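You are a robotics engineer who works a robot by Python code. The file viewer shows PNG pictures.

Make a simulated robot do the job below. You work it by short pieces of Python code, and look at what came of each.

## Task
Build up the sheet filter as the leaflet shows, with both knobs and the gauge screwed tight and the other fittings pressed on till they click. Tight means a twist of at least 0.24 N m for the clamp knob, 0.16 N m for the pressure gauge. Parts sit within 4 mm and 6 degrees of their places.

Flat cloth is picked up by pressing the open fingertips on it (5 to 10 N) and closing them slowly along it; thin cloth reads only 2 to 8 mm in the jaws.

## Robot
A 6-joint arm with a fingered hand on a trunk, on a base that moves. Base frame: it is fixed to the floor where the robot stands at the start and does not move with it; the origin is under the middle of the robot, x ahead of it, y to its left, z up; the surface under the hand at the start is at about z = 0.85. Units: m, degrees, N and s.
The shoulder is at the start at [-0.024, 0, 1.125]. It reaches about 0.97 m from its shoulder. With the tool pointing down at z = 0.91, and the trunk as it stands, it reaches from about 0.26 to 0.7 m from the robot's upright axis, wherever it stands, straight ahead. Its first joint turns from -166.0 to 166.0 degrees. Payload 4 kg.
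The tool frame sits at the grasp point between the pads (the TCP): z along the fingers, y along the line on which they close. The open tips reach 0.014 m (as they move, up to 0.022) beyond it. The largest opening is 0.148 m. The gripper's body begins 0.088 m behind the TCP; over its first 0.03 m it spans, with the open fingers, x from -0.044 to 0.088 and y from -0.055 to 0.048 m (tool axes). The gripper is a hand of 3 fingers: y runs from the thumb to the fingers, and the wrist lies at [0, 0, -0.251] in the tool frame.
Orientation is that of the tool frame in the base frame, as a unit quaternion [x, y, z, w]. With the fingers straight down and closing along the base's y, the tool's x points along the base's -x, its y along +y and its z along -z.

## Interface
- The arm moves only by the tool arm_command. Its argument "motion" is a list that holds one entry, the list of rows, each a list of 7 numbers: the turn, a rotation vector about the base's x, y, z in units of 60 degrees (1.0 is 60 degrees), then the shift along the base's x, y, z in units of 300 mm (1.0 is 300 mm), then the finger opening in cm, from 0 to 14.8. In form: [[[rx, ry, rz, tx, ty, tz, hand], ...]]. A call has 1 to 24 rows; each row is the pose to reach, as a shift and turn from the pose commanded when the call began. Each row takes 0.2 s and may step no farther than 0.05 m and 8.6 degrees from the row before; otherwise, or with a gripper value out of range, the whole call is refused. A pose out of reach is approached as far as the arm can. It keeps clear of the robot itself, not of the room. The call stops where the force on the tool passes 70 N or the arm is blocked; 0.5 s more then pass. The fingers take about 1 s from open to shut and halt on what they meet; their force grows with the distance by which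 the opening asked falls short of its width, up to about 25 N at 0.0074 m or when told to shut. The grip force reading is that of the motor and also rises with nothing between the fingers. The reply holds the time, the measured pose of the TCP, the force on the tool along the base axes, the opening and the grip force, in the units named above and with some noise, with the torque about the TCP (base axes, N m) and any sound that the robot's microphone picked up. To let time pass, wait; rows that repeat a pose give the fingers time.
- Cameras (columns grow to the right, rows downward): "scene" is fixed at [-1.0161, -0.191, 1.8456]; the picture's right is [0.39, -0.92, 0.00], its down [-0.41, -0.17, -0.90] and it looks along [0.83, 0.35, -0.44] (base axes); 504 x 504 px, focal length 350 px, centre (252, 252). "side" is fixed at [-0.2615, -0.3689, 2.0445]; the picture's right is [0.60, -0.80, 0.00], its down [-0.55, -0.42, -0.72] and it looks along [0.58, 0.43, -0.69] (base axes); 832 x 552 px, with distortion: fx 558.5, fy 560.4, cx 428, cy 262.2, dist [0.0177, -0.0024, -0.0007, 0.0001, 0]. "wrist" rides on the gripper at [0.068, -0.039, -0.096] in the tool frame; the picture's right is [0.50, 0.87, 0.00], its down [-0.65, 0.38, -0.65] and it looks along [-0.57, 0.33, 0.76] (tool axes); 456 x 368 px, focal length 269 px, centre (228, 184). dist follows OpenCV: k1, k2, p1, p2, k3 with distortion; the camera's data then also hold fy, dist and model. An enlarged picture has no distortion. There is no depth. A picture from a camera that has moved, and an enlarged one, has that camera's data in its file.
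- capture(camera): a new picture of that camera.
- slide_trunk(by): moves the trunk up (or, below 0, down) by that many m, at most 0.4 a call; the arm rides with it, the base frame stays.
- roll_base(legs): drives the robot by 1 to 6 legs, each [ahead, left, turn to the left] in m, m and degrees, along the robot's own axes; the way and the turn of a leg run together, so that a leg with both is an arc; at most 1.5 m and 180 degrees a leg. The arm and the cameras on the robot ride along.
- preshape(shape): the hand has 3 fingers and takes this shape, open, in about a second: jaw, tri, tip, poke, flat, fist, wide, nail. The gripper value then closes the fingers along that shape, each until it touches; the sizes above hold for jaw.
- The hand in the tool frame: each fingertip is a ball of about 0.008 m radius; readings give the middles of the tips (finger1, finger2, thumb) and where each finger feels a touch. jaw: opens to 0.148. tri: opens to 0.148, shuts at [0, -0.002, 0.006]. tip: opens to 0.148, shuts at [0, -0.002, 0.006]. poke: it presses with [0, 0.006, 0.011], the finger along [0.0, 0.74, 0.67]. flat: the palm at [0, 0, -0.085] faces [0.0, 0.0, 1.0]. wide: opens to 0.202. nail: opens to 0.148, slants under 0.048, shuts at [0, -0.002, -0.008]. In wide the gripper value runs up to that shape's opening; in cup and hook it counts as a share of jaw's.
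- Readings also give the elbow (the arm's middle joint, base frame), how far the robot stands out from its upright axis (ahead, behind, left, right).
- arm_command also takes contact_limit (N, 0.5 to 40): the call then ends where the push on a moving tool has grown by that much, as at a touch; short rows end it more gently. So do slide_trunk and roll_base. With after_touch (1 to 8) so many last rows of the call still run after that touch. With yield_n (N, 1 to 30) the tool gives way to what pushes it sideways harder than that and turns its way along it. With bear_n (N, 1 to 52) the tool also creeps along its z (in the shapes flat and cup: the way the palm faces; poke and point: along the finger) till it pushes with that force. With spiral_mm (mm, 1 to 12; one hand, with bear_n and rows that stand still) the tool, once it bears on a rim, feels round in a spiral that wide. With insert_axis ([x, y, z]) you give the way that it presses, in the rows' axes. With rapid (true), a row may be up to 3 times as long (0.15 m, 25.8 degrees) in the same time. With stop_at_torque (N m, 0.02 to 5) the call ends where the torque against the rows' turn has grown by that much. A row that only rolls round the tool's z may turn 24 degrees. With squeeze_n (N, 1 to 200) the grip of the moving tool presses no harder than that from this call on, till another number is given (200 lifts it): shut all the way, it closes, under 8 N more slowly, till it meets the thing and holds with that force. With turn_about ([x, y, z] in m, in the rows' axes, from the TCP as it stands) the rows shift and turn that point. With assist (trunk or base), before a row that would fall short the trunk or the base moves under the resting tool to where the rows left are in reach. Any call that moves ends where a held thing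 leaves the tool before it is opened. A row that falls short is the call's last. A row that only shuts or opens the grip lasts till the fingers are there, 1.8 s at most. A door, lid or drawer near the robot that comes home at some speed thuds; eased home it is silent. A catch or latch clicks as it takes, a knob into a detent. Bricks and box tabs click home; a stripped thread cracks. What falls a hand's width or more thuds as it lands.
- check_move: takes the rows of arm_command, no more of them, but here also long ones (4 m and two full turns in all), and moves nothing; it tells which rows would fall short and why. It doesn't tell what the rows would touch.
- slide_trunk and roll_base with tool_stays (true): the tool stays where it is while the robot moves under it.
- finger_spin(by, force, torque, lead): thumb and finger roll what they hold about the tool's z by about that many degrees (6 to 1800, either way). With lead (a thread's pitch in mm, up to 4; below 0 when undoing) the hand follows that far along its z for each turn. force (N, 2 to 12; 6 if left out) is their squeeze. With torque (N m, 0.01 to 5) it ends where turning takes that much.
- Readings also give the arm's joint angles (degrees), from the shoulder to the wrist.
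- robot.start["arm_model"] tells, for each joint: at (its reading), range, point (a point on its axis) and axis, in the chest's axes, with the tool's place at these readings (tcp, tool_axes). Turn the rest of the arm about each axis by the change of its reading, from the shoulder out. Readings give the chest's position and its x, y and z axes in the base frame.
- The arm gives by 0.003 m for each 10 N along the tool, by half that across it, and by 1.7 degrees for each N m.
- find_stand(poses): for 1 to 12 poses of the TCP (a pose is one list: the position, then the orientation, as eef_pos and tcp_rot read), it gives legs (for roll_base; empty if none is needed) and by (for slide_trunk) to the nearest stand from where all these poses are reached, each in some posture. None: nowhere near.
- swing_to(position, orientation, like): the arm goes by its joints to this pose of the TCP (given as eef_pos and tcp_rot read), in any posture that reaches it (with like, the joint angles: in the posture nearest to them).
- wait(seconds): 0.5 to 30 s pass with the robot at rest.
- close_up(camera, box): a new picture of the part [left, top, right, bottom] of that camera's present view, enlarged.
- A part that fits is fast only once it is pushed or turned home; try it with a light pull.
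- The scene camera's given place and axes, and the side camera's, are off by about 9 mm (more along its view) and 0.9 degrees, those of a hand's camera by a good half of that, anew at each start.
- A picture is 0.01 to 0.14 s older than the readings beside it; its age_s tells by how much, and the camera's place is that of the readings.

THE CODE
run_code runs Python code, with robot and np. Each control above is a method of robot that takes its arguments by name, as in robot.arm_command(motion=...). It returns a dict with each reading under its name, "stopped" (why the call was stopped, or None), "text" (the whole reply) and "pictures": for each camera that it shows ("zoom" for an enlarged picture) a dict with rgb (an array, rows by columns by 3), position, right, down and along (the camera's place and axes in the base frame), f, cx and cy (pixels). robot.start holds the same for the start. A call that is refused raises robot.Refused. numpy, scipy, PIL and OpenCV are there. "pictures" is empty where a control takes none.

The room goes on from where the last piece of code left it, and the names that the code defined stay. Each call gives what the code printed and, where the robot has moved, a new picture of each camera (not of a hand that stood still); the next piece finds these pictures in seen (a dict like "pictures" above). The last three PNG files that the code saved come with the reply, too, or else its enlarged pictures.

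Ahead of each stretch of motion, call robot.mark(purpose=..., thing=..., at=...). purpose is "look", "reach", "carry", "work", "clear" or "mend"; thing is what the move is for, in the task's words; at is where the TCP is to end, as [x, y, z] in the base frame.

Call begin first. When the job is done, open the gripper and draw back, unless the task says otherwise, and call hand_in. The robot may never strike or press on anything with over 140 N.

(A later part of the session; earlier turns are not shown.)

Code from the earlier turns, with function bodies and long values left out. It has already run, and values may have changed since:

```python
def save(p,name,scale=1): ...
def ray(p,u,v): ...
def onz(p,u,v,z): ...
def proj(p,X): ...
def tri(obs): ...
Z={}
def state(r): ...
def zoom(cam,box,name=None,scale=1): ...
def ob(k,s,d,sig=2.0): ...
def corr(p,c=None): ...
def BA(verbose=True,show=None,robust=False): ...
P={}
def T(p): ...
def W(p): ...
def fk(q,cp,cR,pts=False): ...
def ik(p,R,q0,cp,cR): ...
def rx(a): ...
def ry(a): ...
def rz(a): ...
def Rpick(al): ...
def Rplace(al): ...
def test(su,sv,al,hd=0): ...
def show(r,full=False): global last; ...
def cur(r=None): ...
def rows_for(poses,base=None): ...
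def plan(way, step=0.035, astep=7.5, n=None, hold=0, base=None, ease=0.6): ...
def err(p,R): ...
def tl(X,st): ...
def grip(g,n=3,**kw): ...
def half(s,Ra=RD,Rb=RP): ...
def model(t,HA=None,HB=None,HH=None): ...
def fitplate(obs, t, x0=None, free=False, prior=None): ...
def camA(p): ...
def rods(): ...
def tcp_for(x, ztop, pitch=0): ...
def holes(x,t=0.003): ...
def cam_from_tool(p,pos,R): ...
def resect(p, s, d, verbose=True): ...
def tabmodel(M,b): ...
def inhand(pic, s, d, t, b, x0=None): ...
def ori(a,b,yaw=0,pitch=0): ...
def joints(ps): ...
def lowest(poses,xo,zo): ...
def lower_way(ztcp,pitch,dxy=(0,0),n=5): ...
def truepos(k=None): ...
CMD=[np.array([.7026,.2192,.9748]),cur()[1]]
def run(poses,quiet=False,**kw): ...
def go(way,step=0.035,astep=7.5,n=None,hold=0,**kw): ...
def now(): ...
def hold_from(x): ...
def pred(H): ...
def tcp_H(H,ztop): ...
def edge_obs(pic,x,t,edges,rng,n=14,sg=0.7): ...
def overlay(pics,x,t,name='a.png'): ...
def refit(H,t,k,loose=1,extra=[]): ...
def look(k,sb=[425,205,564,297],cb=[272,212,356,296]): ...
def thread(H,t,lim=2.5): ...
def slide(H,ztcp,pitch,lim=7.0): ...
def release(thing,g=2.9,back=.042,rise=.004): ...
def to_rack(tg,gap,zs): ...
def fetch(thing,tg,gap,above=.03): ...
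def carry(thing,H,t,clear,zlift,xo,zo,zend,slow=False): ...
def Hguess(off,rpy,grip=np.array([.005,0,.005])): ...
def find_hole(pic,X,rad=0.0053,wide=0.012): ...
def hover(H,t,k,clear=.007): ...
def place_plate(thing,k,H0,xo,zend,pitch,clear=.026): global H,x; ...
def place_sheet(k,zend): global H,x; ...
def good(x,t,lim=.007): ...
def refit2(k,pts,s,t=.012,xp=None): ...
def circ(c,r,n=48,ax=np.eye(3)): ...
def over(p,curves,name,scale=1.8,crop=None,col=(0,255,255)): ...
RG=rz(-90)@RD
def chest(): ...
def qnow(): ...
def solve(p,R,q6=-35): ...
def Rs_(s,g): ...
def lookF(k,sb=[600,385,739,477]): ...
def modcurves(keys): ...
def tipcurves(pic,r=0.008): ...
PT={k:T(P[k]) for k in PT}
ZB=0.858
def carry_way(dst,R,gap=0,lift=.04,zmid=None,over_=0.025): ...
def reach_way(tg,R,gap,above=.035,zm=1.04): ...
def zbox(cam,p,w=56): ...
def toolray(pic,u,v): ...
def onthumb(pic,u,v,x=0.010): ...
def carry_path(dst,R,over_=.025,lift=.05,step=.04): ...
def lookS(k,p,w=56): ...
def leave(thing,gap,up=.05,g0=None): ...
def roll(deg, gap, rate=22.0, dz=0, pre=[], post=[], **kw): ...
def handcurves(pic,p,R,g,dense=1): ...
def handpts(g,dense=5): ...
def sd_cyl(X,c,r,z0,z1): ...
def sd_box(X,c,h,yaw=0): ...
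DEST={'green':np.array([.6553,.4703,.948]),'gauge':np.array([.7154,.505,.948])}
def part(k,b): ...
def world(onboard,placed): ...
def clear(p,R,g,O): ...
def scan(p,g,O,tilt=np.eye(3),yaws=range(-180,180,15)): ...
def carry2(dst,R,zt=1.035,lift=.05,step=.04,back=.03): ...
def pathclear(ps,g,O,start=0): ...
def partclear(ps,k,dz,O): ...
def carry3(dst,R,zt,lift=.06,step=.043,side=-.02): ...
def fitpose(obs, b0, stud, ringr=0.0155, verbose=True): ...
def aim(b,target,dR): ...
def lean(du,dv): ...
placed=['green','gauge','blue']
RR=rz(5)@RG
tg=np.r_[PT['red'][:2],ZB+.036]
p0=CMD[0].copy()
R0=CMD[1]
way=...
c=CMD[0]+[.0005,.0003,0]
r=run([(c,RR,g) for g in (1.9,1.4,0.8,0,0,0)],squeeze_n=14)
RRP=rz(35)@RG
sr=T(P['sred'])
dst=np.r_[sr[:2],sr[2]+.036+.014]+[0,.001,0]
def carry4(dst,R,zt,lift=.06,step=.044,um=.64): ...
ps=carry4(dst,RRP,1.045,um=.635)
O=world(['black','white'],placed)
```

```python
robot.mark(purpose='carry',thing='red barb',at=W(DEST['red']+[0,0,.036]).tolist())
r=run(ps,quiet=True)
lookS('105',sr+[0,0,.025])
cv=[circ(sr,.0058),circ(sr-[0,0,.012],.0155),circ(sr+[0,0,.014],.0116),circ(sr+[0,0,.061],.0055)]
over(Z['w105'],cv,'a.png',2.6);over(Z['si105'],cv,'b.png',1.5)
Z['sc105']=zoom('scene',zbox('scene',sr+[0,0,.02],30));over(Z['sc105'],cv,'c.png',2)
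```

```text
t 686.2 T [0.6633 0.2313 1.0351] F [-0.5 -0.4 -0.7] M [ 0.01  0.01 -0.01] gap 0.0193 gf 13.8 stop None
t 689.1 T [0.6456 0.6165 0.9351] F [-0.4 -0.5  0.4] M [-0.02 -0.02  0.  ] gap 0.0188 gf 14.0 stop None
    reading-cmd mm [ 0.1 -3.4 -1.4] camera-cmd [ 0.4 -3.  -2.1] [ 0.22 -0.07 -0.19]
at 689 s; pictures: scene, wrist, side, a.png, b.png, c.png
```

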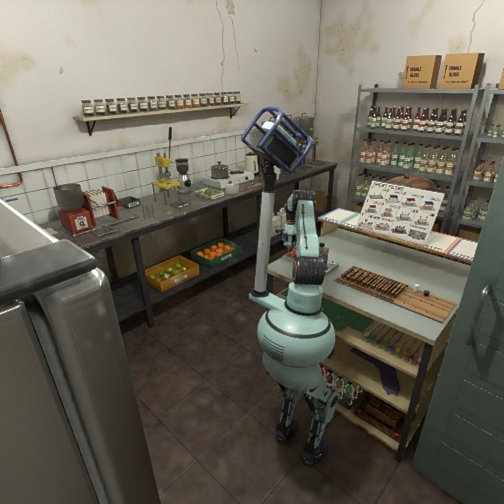

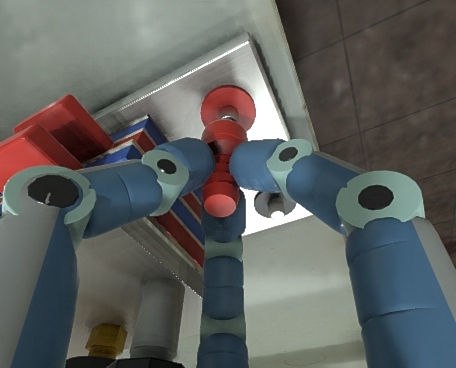

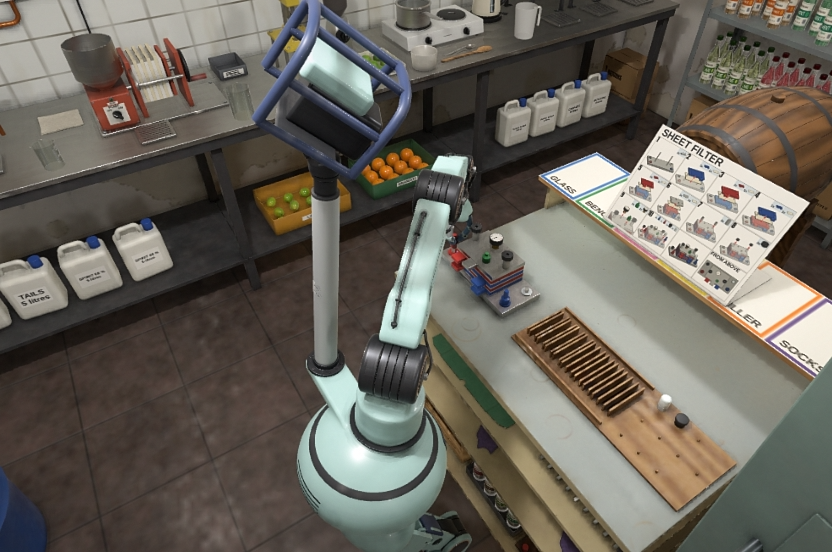

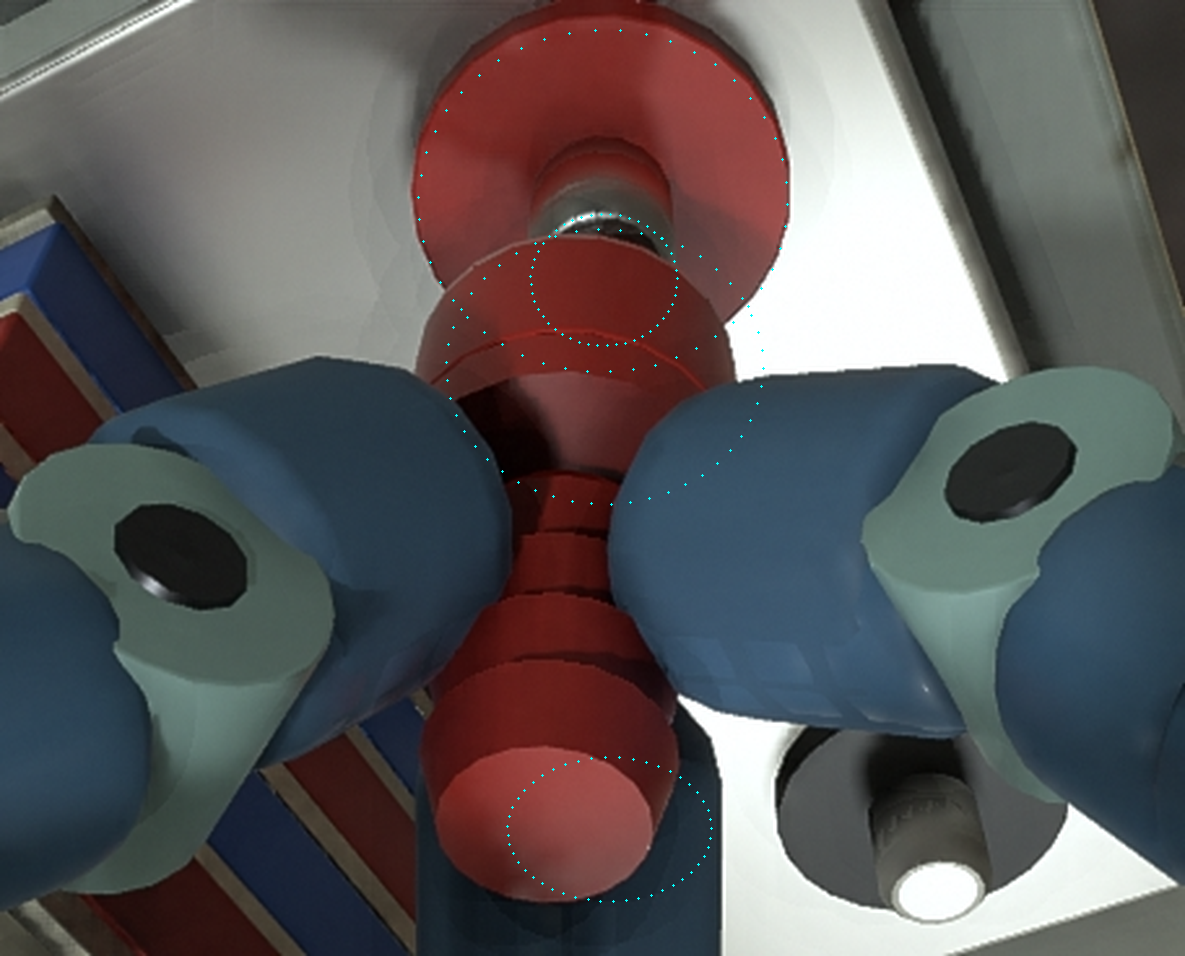

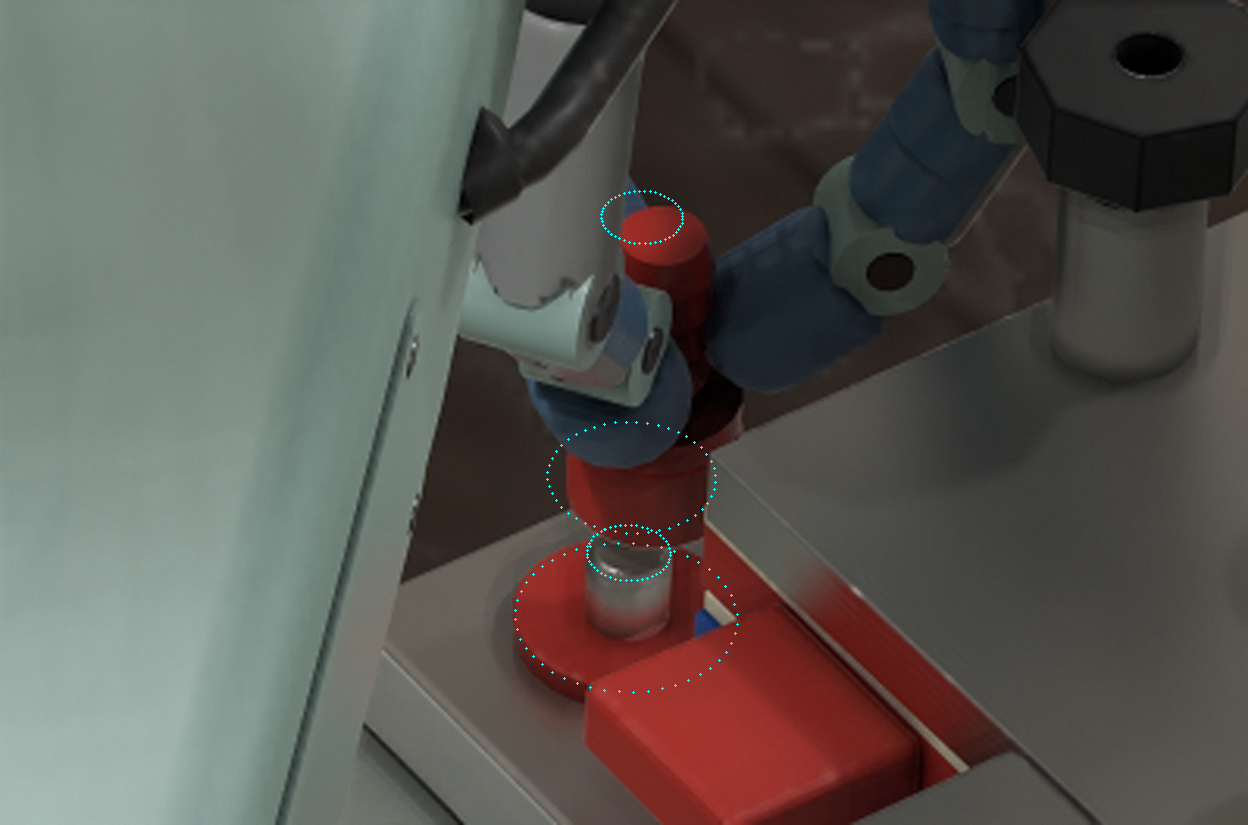

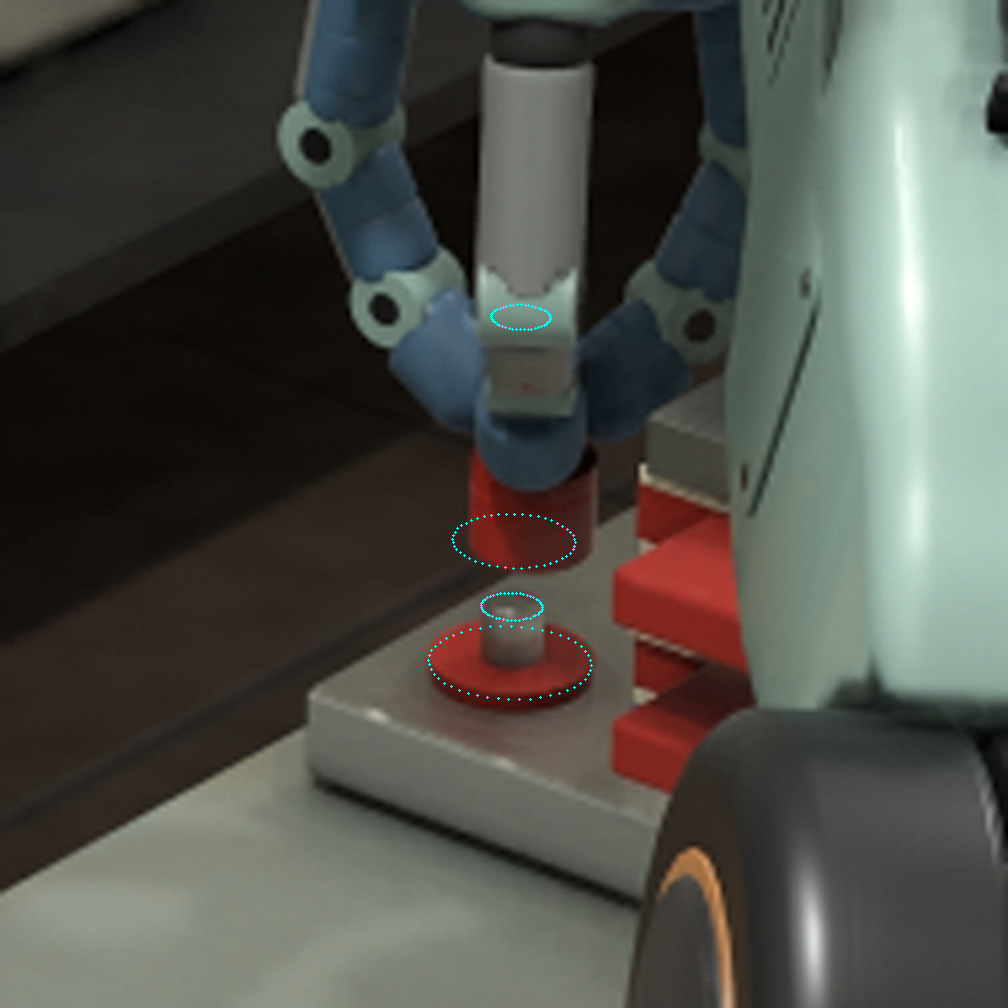

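```python
w,s,c_=Z['w105'],Z['si105'],Z['sc105']
obs=[(w,2.6,'pc',0,.047,[(544,824)]),(w,2.6,'p',.0116,0,[(575,236),(418,365),(447,290),(510,247),(680,268),(732,350)]),
     (w,2.6,'s',.0157,-.012,[(416,190),(788,190),(603,22),(470,72),(740,75),(440,283),(755,290)]),
     (s,1.5,'pc',0,.047,[(661,235)]),(s,1.5,'p',.0116,0,[(567,490),(590,525),(640,545),(690,542)]),
     (s,1.5,'s',.0157,-.012,[(514,612),(545,662)]),
     (c_,2,'p',.0116,0,[(469,543),(593,545),(531,573)]),(c_,2,'s',.0157,-.012,[(429,662),(593,665),(511,700)])]
b,ax=fitpose(obs,sr+[0,0,.012],sr)
sk=T(P['sblack']);print(proj(corr(w),P['sblack'])*2.6,'seen (937,890)',T(onz(corr(w),937/2.6,890/2.6,sk[2]))-sk)
```

```text
bottom-stud mm [ 1.1 -2.7 13.4] sd [0.2 0.2 0. ] axis lean deg (u,v) [-1.  -1.4] cam [ 0.5 -0.1  1.3] rms 0.77 [ 0.3  0.4 -0.5 -0.7 -0.8 -0.6 -1.4 -0.9  0.2 -0.1  1.6  1.   0.4 -1.  -0.5 -0.4  0.4  0.8  1.3  0.6 -0.6  0.1  2.   0.6 -1.3  0.7  0.5 -0.1  0. ]
[[932.7156 893.1299]] seen (937,890) [-0.0003  0.0006  0.    ]
at 689 s; pictures: none, as the robot has not moved
```

```python
p1,R1=aim(b,sr+[0,-.0018,.003],lean(.8,1.2))
r=go([(p1,R1,0)],step=.003,contact_limit=3.0,quiet=True)
lookS('106',sr+[0,0,.025])
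cv=[circ(sr-[0,0,.012],.0157),circ(sr+[0,0,.003],.0116),circ(sr+[0,0,.050],.0055)]
over(Z['w106'],cv,'a.png',2.6);over(Z['si106'],cv,'b.png',1.5)
Z['sc106']=zoom('scene',zbox('scene',sr+[0,0,.02],30));over(Z['sc106'],cv,'c.png',2)
```

```text
t 690.5 T [0.6444 0.6208 0.9266] F [-0.1  0.1 -0.3] M [ 0.01  0.03 -0.01] gap 0.0188 gf 14.2 stop None
    reading-cmd mm [-0.5 -0.8  0.5] camera-cmd [-0.2 -1.2 -0.4] [ 0.16  0.11 -0.27]
at 691 s; pictures: scene, wrist, side, a.png, b.png, c.png
```

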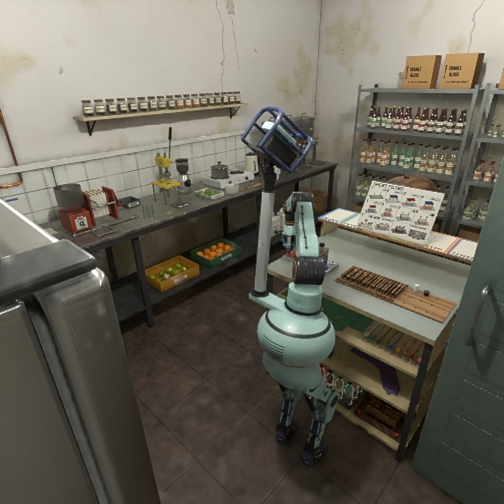

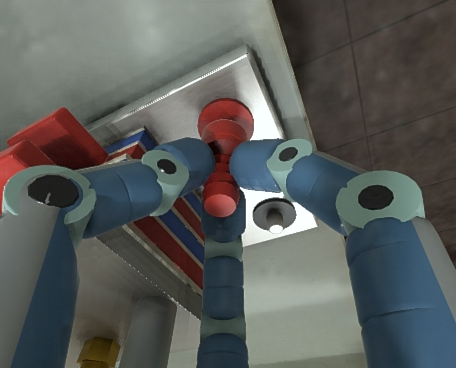

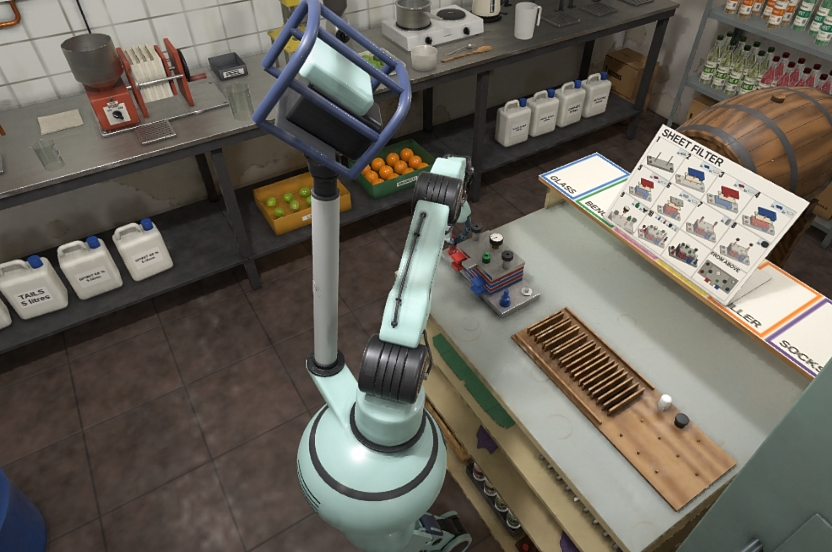

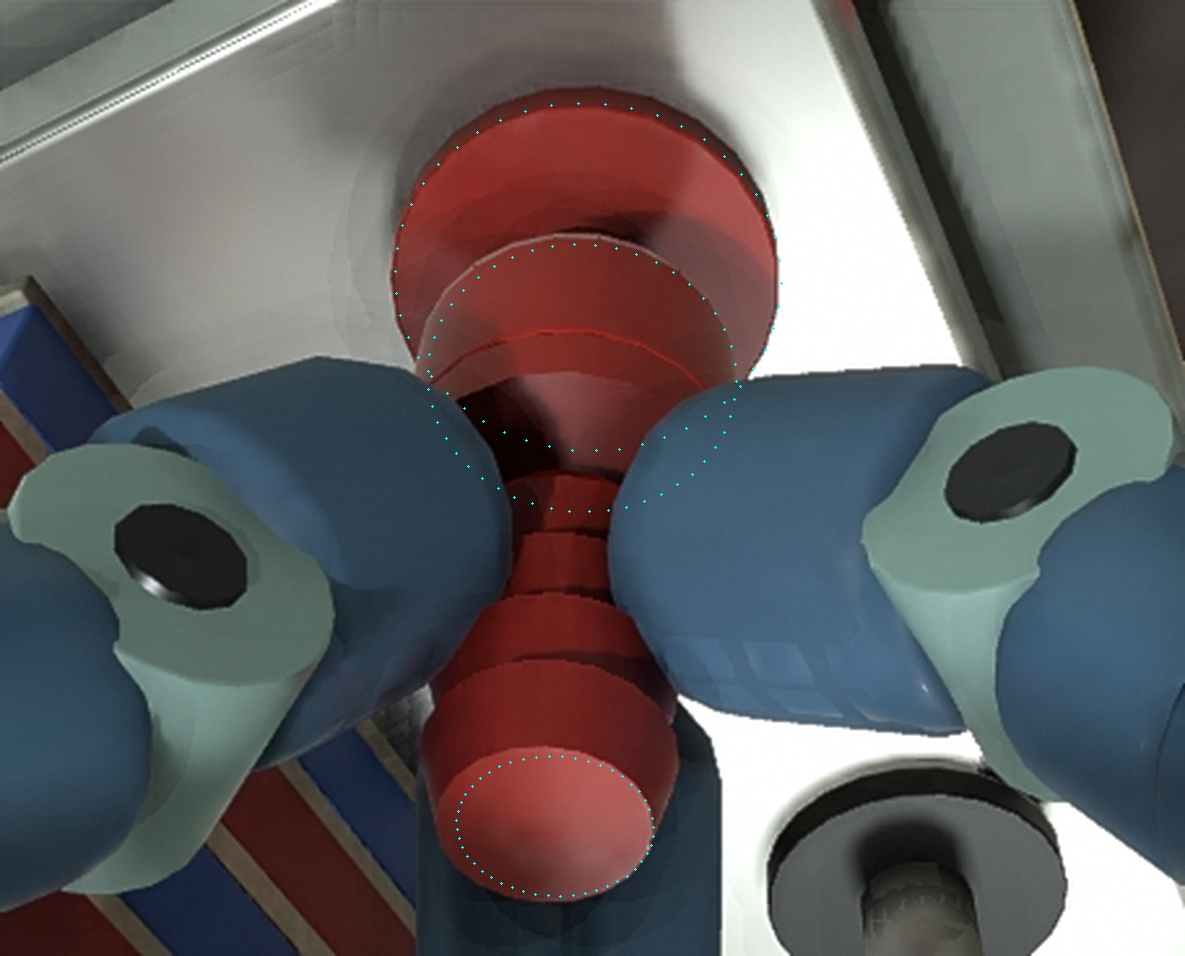

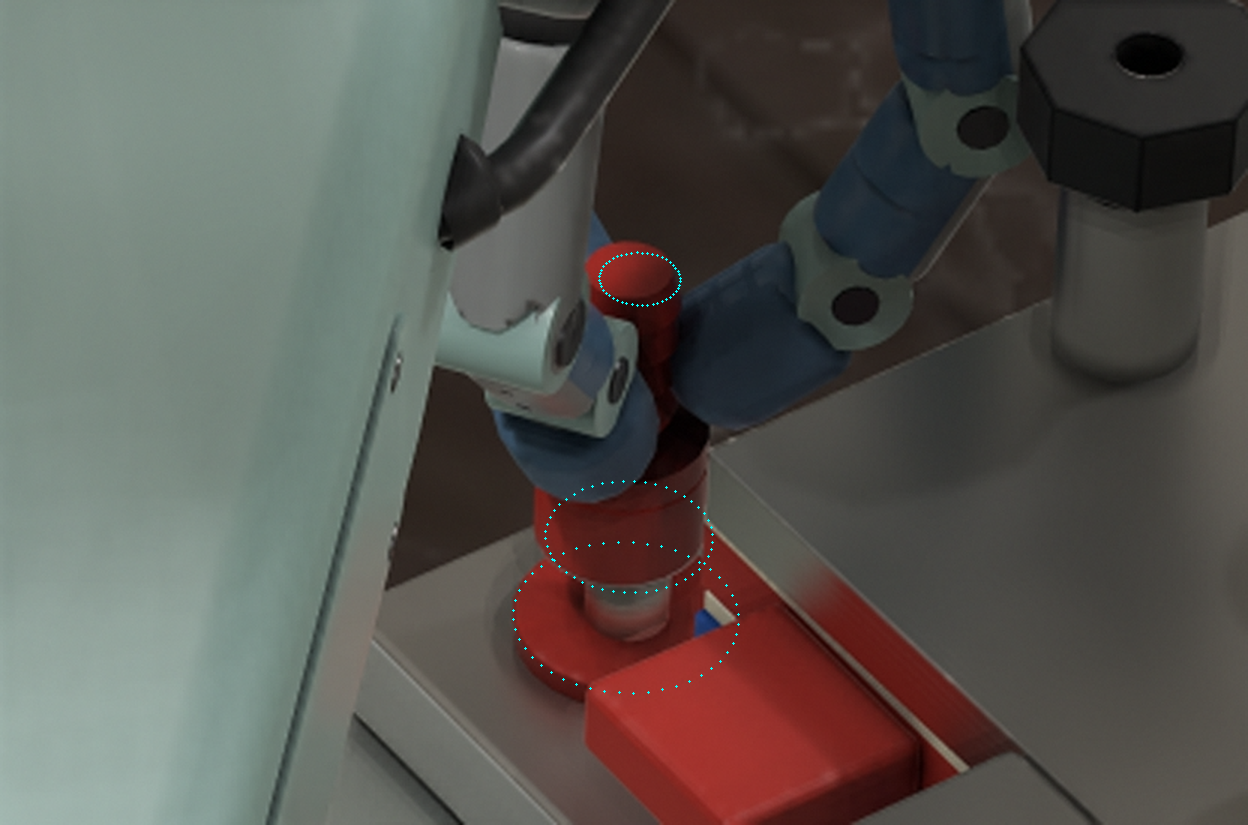

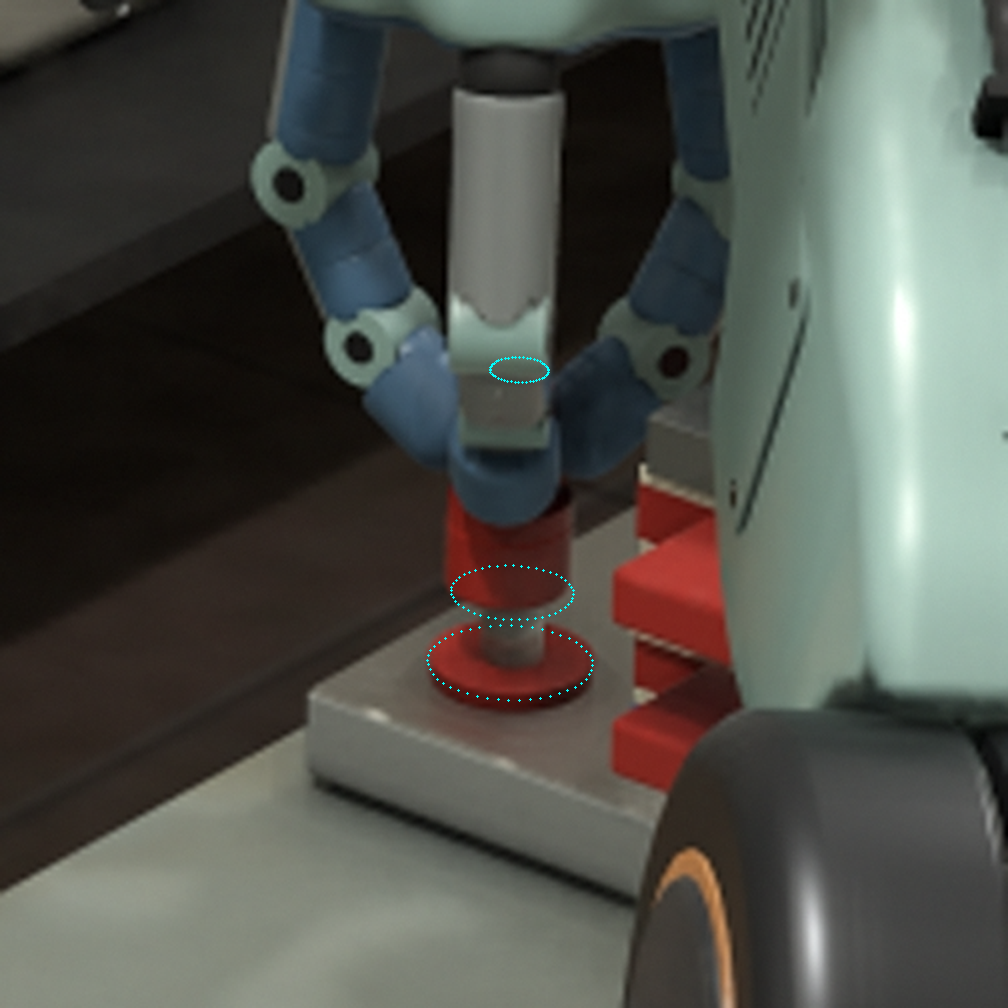

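```python
c0=CMD[0].copy()+[.0013,-.0002,0];R1=CMD[1]
r=run([(c0+[0,0,-.001],R1,0)]+[(c0+[0,0,-.001-.002*i],R1,0) for i in range(1,10)],contact_limit=5.0)
lookS('107',sr+[0,0,.025])
cv=[circ(sr-[0,0,.012],.0157),circ(sr-[0,0,.012],.0116),circ(sr+[0,0,.035],.0055)]
over(Z['w107'],cv,'a.png',2.2);over(Z['si107'],cv,'b.png',1.2)
Z['sc107']=zoom('scene',zbox('scene',sr+[0,0,.02],30));over(Z['sc107'],cv,'c.png',2);print(CMD[0]-c0)
```

```text
t 693.1 T [0.646  0.6205 0.9109] F [-0.7  1.1 -1.2] M [-0.01  0.07 -0.02] gap 0.0188 gf 13.6 stop stopped in row 10: the force on the tool changed by as much as was asked; the commanded pose now lies on the row's line, as far along as the tool got
    fingertips: [[0.01, 0.0053, 0.0028], [-0.0102, 0.0056, 0.0028], [0.0006, -0.0142, 0.0036]] | touch: [[0.0056, 0.0024, 0.0038], [-0.0064, 0.002, 0.0029], [-0.0003, -0.0083, 0.004]] | joints allow a turn about the tool's z of: [150.0, -180.0] | heard: snap
    reading-cmd mm [-0.2 -0.9  0. ] camera-cmd [ 0.4 -0.4 -0.3] [ 0.16  0.11 -0.27]
[ 0.      0.     -0.0152]
at 693 s; pictures: scene, wrist, side, a.png, b.png, c.png
```

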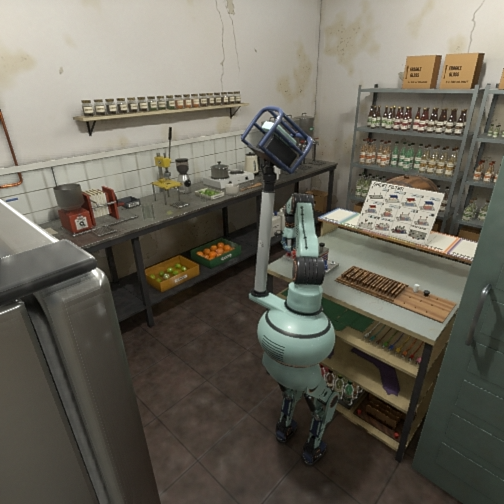

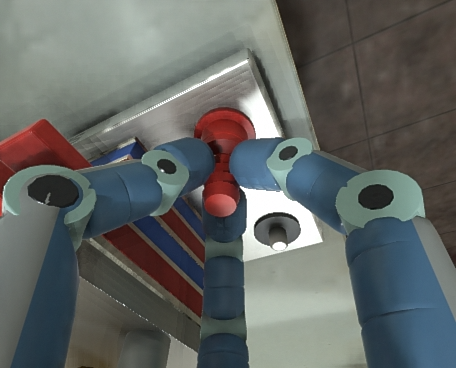

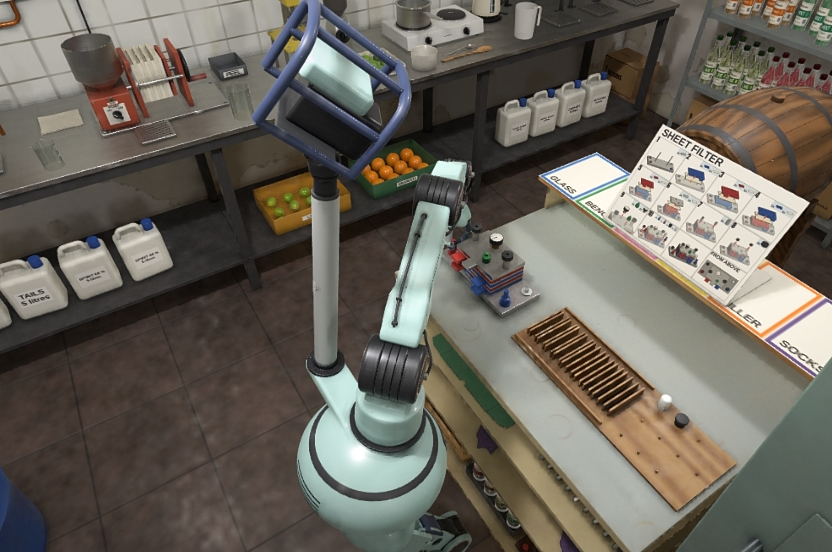

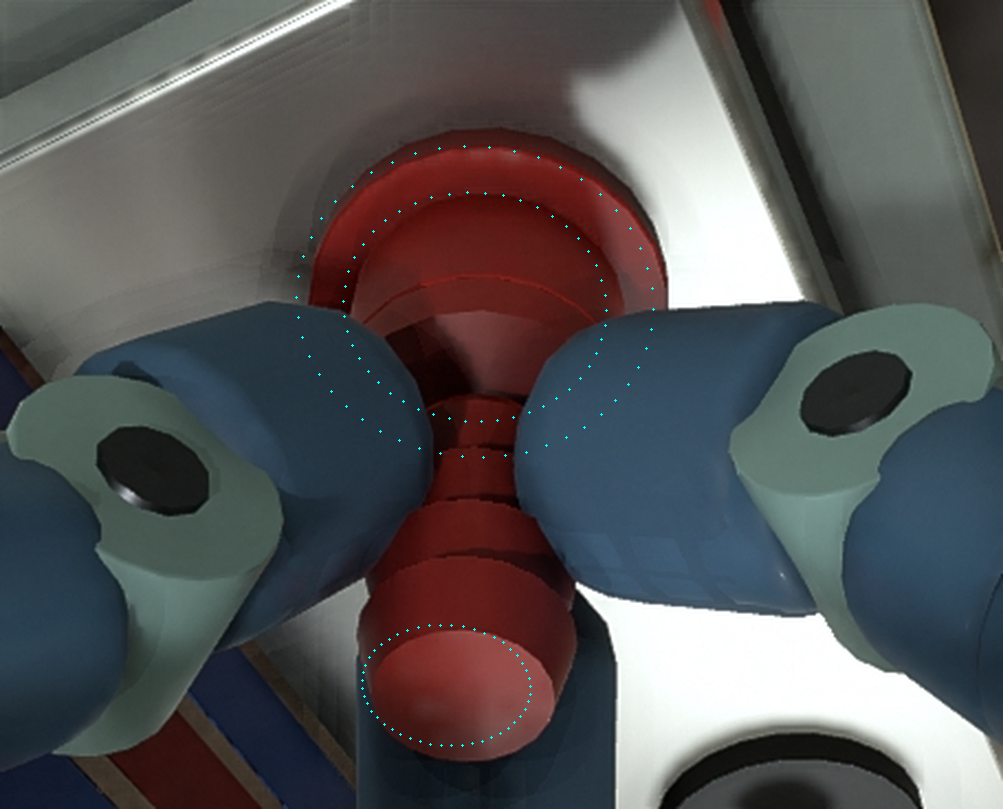

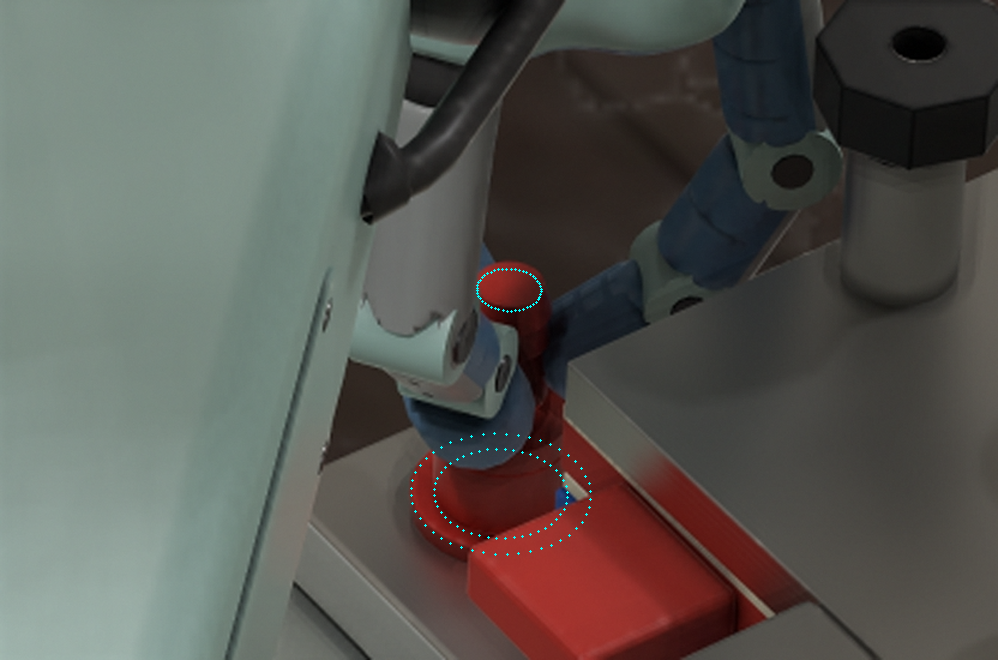

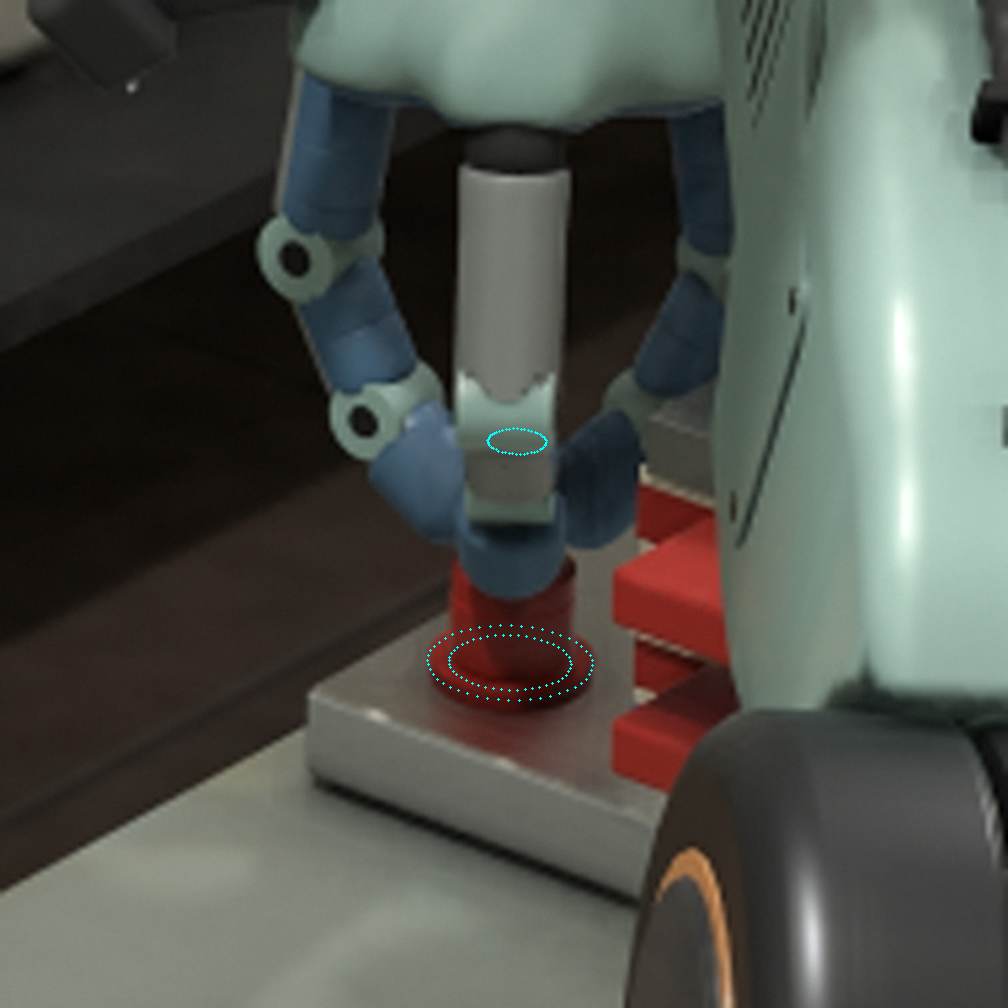

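```python
robot.mark(purpose='work',thing='red barb',at=W(CMD[0]).tolist())
c0=CMD[0].copy()
r=run([(c0+[0,0,z],R1,0) for z in (-.002,-.004,-.004)])
r=run([(c0+[0,0,z],R1,0) for z in (-.001,.0005,.0012,.0012)])
lookS('108',sr+[0,0,.025]);over(Z['w108'],cv,'a.png',2.2);over(Z['si108'],cv,'b.png',1.2)
```

```text
t 693.8 T [0.646  0.6206 0.9104] F [0.4 0.1 5.4] M [ 0.03  0.03 -0.02] gap 0.0191 gf 14.1 stop None
    fingertips: [[0.01, 0.0053, 0.0028], [-0.0102, 0.0056, 0.0028], [0.0006, -0.0142, 0.0036]] | touch: [[0.0065, 0.0017, 0.0034], [-0.006, 0.002, 0.0037], [0.0001, -0.008, 0.0045]] | joints allow a turn about the tool's z of: [150.0, -180.0]
    reading-cmd mm [-0.3 -0.8  3.5] camera-cmd [-1.2 -1.   2.2] [ 0.24 -0.03 -0.35]
t 694.7 T [0.6462 0.6205 0.9113] F [-1.6  2.  -4.1] M [0.03 0.01 0.04] gap 0.0186 gf 13.8 stop None
    fingertips: [[0.01, 0.0053, 0.0028], [-0.0102, 0.0056, 0.0028], [0.0006, -0.0142, 0.0036]] | touch: [[0.0054, 0.002, 0.0043], [-0.006, 0.002, 0.0034], [0.0, -0.0079, 0.0037]] | joints allow a turn about the tool's z of: [150.0, -180.0]
    reading-cmd mm [-0.1 -0.9 -0.8] camera-cmd [ 0.  -2.  -0.9] [ 0.05  0.15 -0.35]
at 695 s; pictures: scene, wrist, side, a.png, b.png
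```

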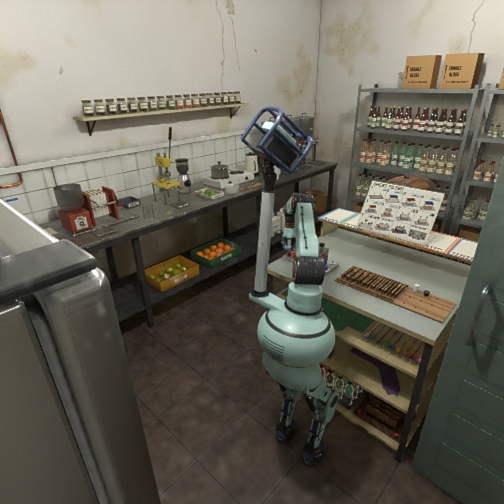

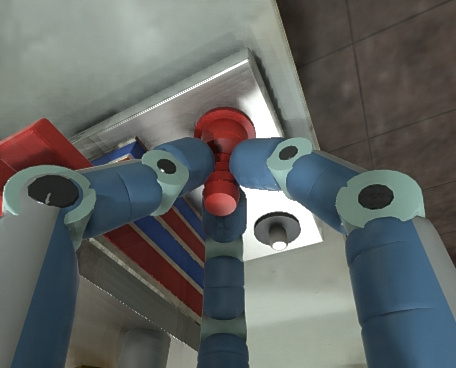

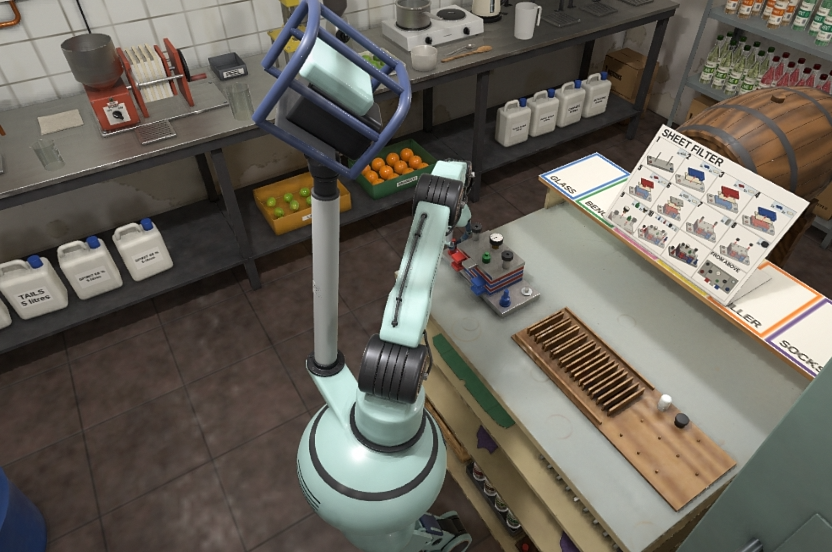

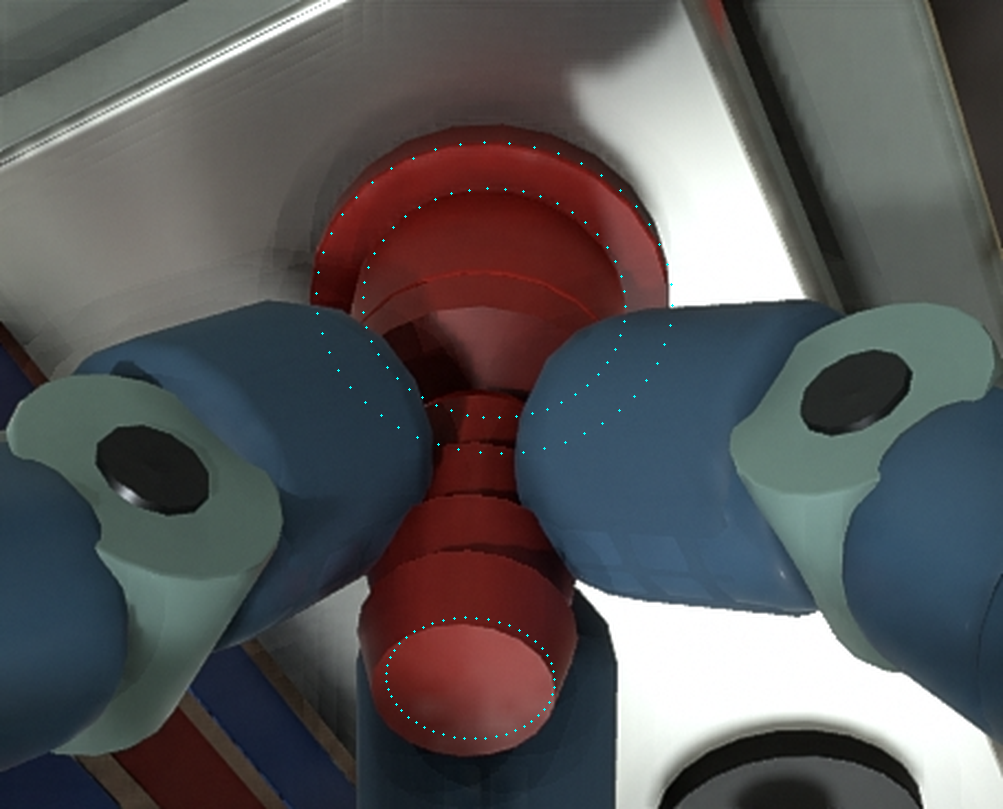

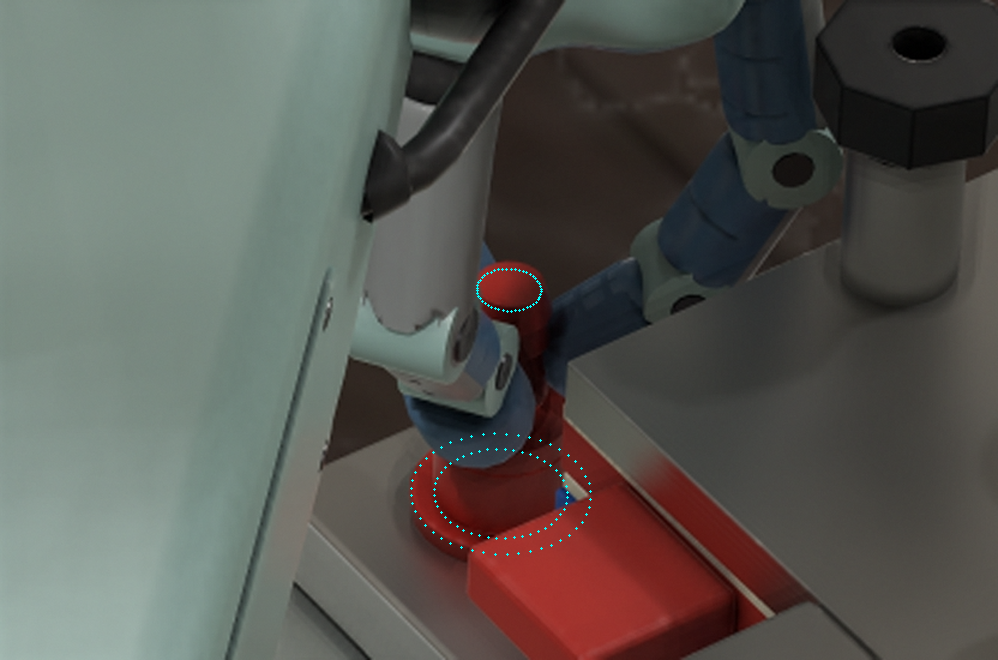

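```python
placed=['green','gauge','blue']
O=world(['white'],placed)
p0,R0=CMD;p0=p0.copy()
rel=[(p0+[0,0,-.0005],R0,2.0),(p0+[0,0,-.0005],R0,2.4),(p0+[0,0.0001,.002],R0,2.4),(p0+[0,0.0004,.014],R0,2.4),(p0+[0,0.001,.030],R0,2.5)]
pathclear(rel,None,O)
Ob=world(['white'],placed+['red'])
tgb=np.array([PT['black'][0],PT['black'][1],.882])
for g in (.042,.036,.024): scan(tgb,g,Ob)
print('dest black')
db=np.array([.7244,.6202,.874+.024])
for g in (.036,.03): 
    scan(db,g,Ob,rx(-2),range(-110,60,10))
print('white')
Ow=world([],placed+['red','black'])
tgw=np.array([PT['white'][0],PT['white'][1],ZB+.032])
scan(tgw,.036,Ow)
dw=np.array([.730,.3655,.874+.032])
scan(dw,.031,Ow,rx(2),range(-160,120,10))
Z['b0']=zoom('side',zbox('side',PT['black']+[0,.02,0],72),'b0.png')
Z['w0']=zoom('wrist',[0,0,456,368],'w0.png')
```

```text
10kn 10kn 10kn 13kn 11kn
-180:4wh -165:16wh -150:23wh -135:13wh -120:1wh -105:-10wh -90:-13wh -75:-7wh -60:4wh -45:16wh -30:23wh -15:13wh 0:1wh 15:-10wh 30:-13wh 45:-7wh 60:4wh 75:16wh 90:23wh 105:13wh 120:1wh 135:-10wh 150:-13wh 165:-7wh
-180:5wh -165:15wh -150:23wh -135:13wh -120:2wh -105:-9wh -90:-13wh -75:-6wh -60:5wh -45:15wh -30:23wh -15:13wh 0:2wh 15:-9wh 30:-13wh 45:-6wh 60:5wh 75:15wh 90:23wh 105:13wh 120:2wh 135:-9wh 150:-13wh 165:-6wh
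-180:5wh -165:15wh -150:22wh -135:13wh -120:3wh -105:-6wh -90:-8wh -75:-4wh -60:5wh -45:15wh -30:22wh -15:13wh 0:3wh 15:-6wh 30:-8wh 45:-4wh 60:5wh 75:15wh 90:22wh 105:13wh 120:3wh 135:-6wh 150:-8wh 165:-4wh
dest black
-110:1st -100:6kn -90:5kn -80:-1st -70:-8st -60:-13st -50:-18st -40:-20st -30:-21st -20:-21st -10:-15st 0:-8st 10:1st 20:6kn 30:5kn 40:-1st 50:-8st
-110:1st -100:6kn -90:5kn -80:0st -70:-6st -60:-12st -50:-16st -40:-18st -30:-20st -20:-19st -10:-14st 0:-7st 10:1st 20:6kn 30:5kn 40:0st 50:-6st
white
-180:7ra -165:12ra -150:19ra -135:28ra -120:25ra -105:16ra -90:8ra -75:5ra -60:7ra -45:12ra -30:19ra -15:28ra 0:25ra 15:16ra 30:8ra 45:5ra 60:7ra 75:12ra 90:19ra 105:28ra 120:25ra 135:16ra 150:8ra 165:5ra
-160:-4st -150:4st -140:7kn -130:1st -120:-7st -110:-14st -100:-17st -90:-18st -80:-18st -70:-16st -60:-13st -50:-10st -40:-4st -30:4st -20:2kn -10:-6kn 0:-7st 10:-14st 20:-17st 30:-18st 40:-18st 50:-16st 60:-13st 70:-10st 80:-4st 90:4st 100:7kn 110:1st
at 695 s; pictures: b0.png, w0.png
```

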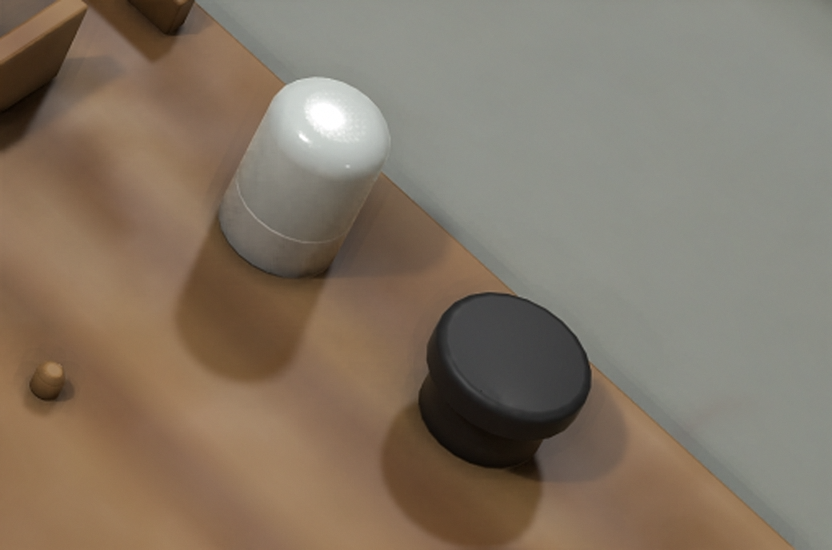

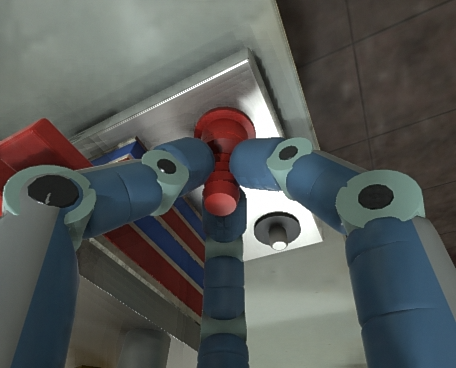

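```python
Z['sb1']=zoom('wrist',[240,195,316,257])
sblack=T(P['sblack']);print(sblack)
cv=[circ(sblack,.00575,32),circ([sblack[0],sblack[1],.8745],.0157,48),circ([sblack[0],sblack[1],.8745],.00575,32)]
over(Z['sb1'],cv,'sb1.png',scale=2)
save(Z['sb1'],'sb1r.png',2)
print(Z['sb1']['rgb'].shape)
```

```text
[0.7244 0.6202 0.8865]
(368, 456, 3)
at 695 s; pictures: sb1.png, sb1r.png
```

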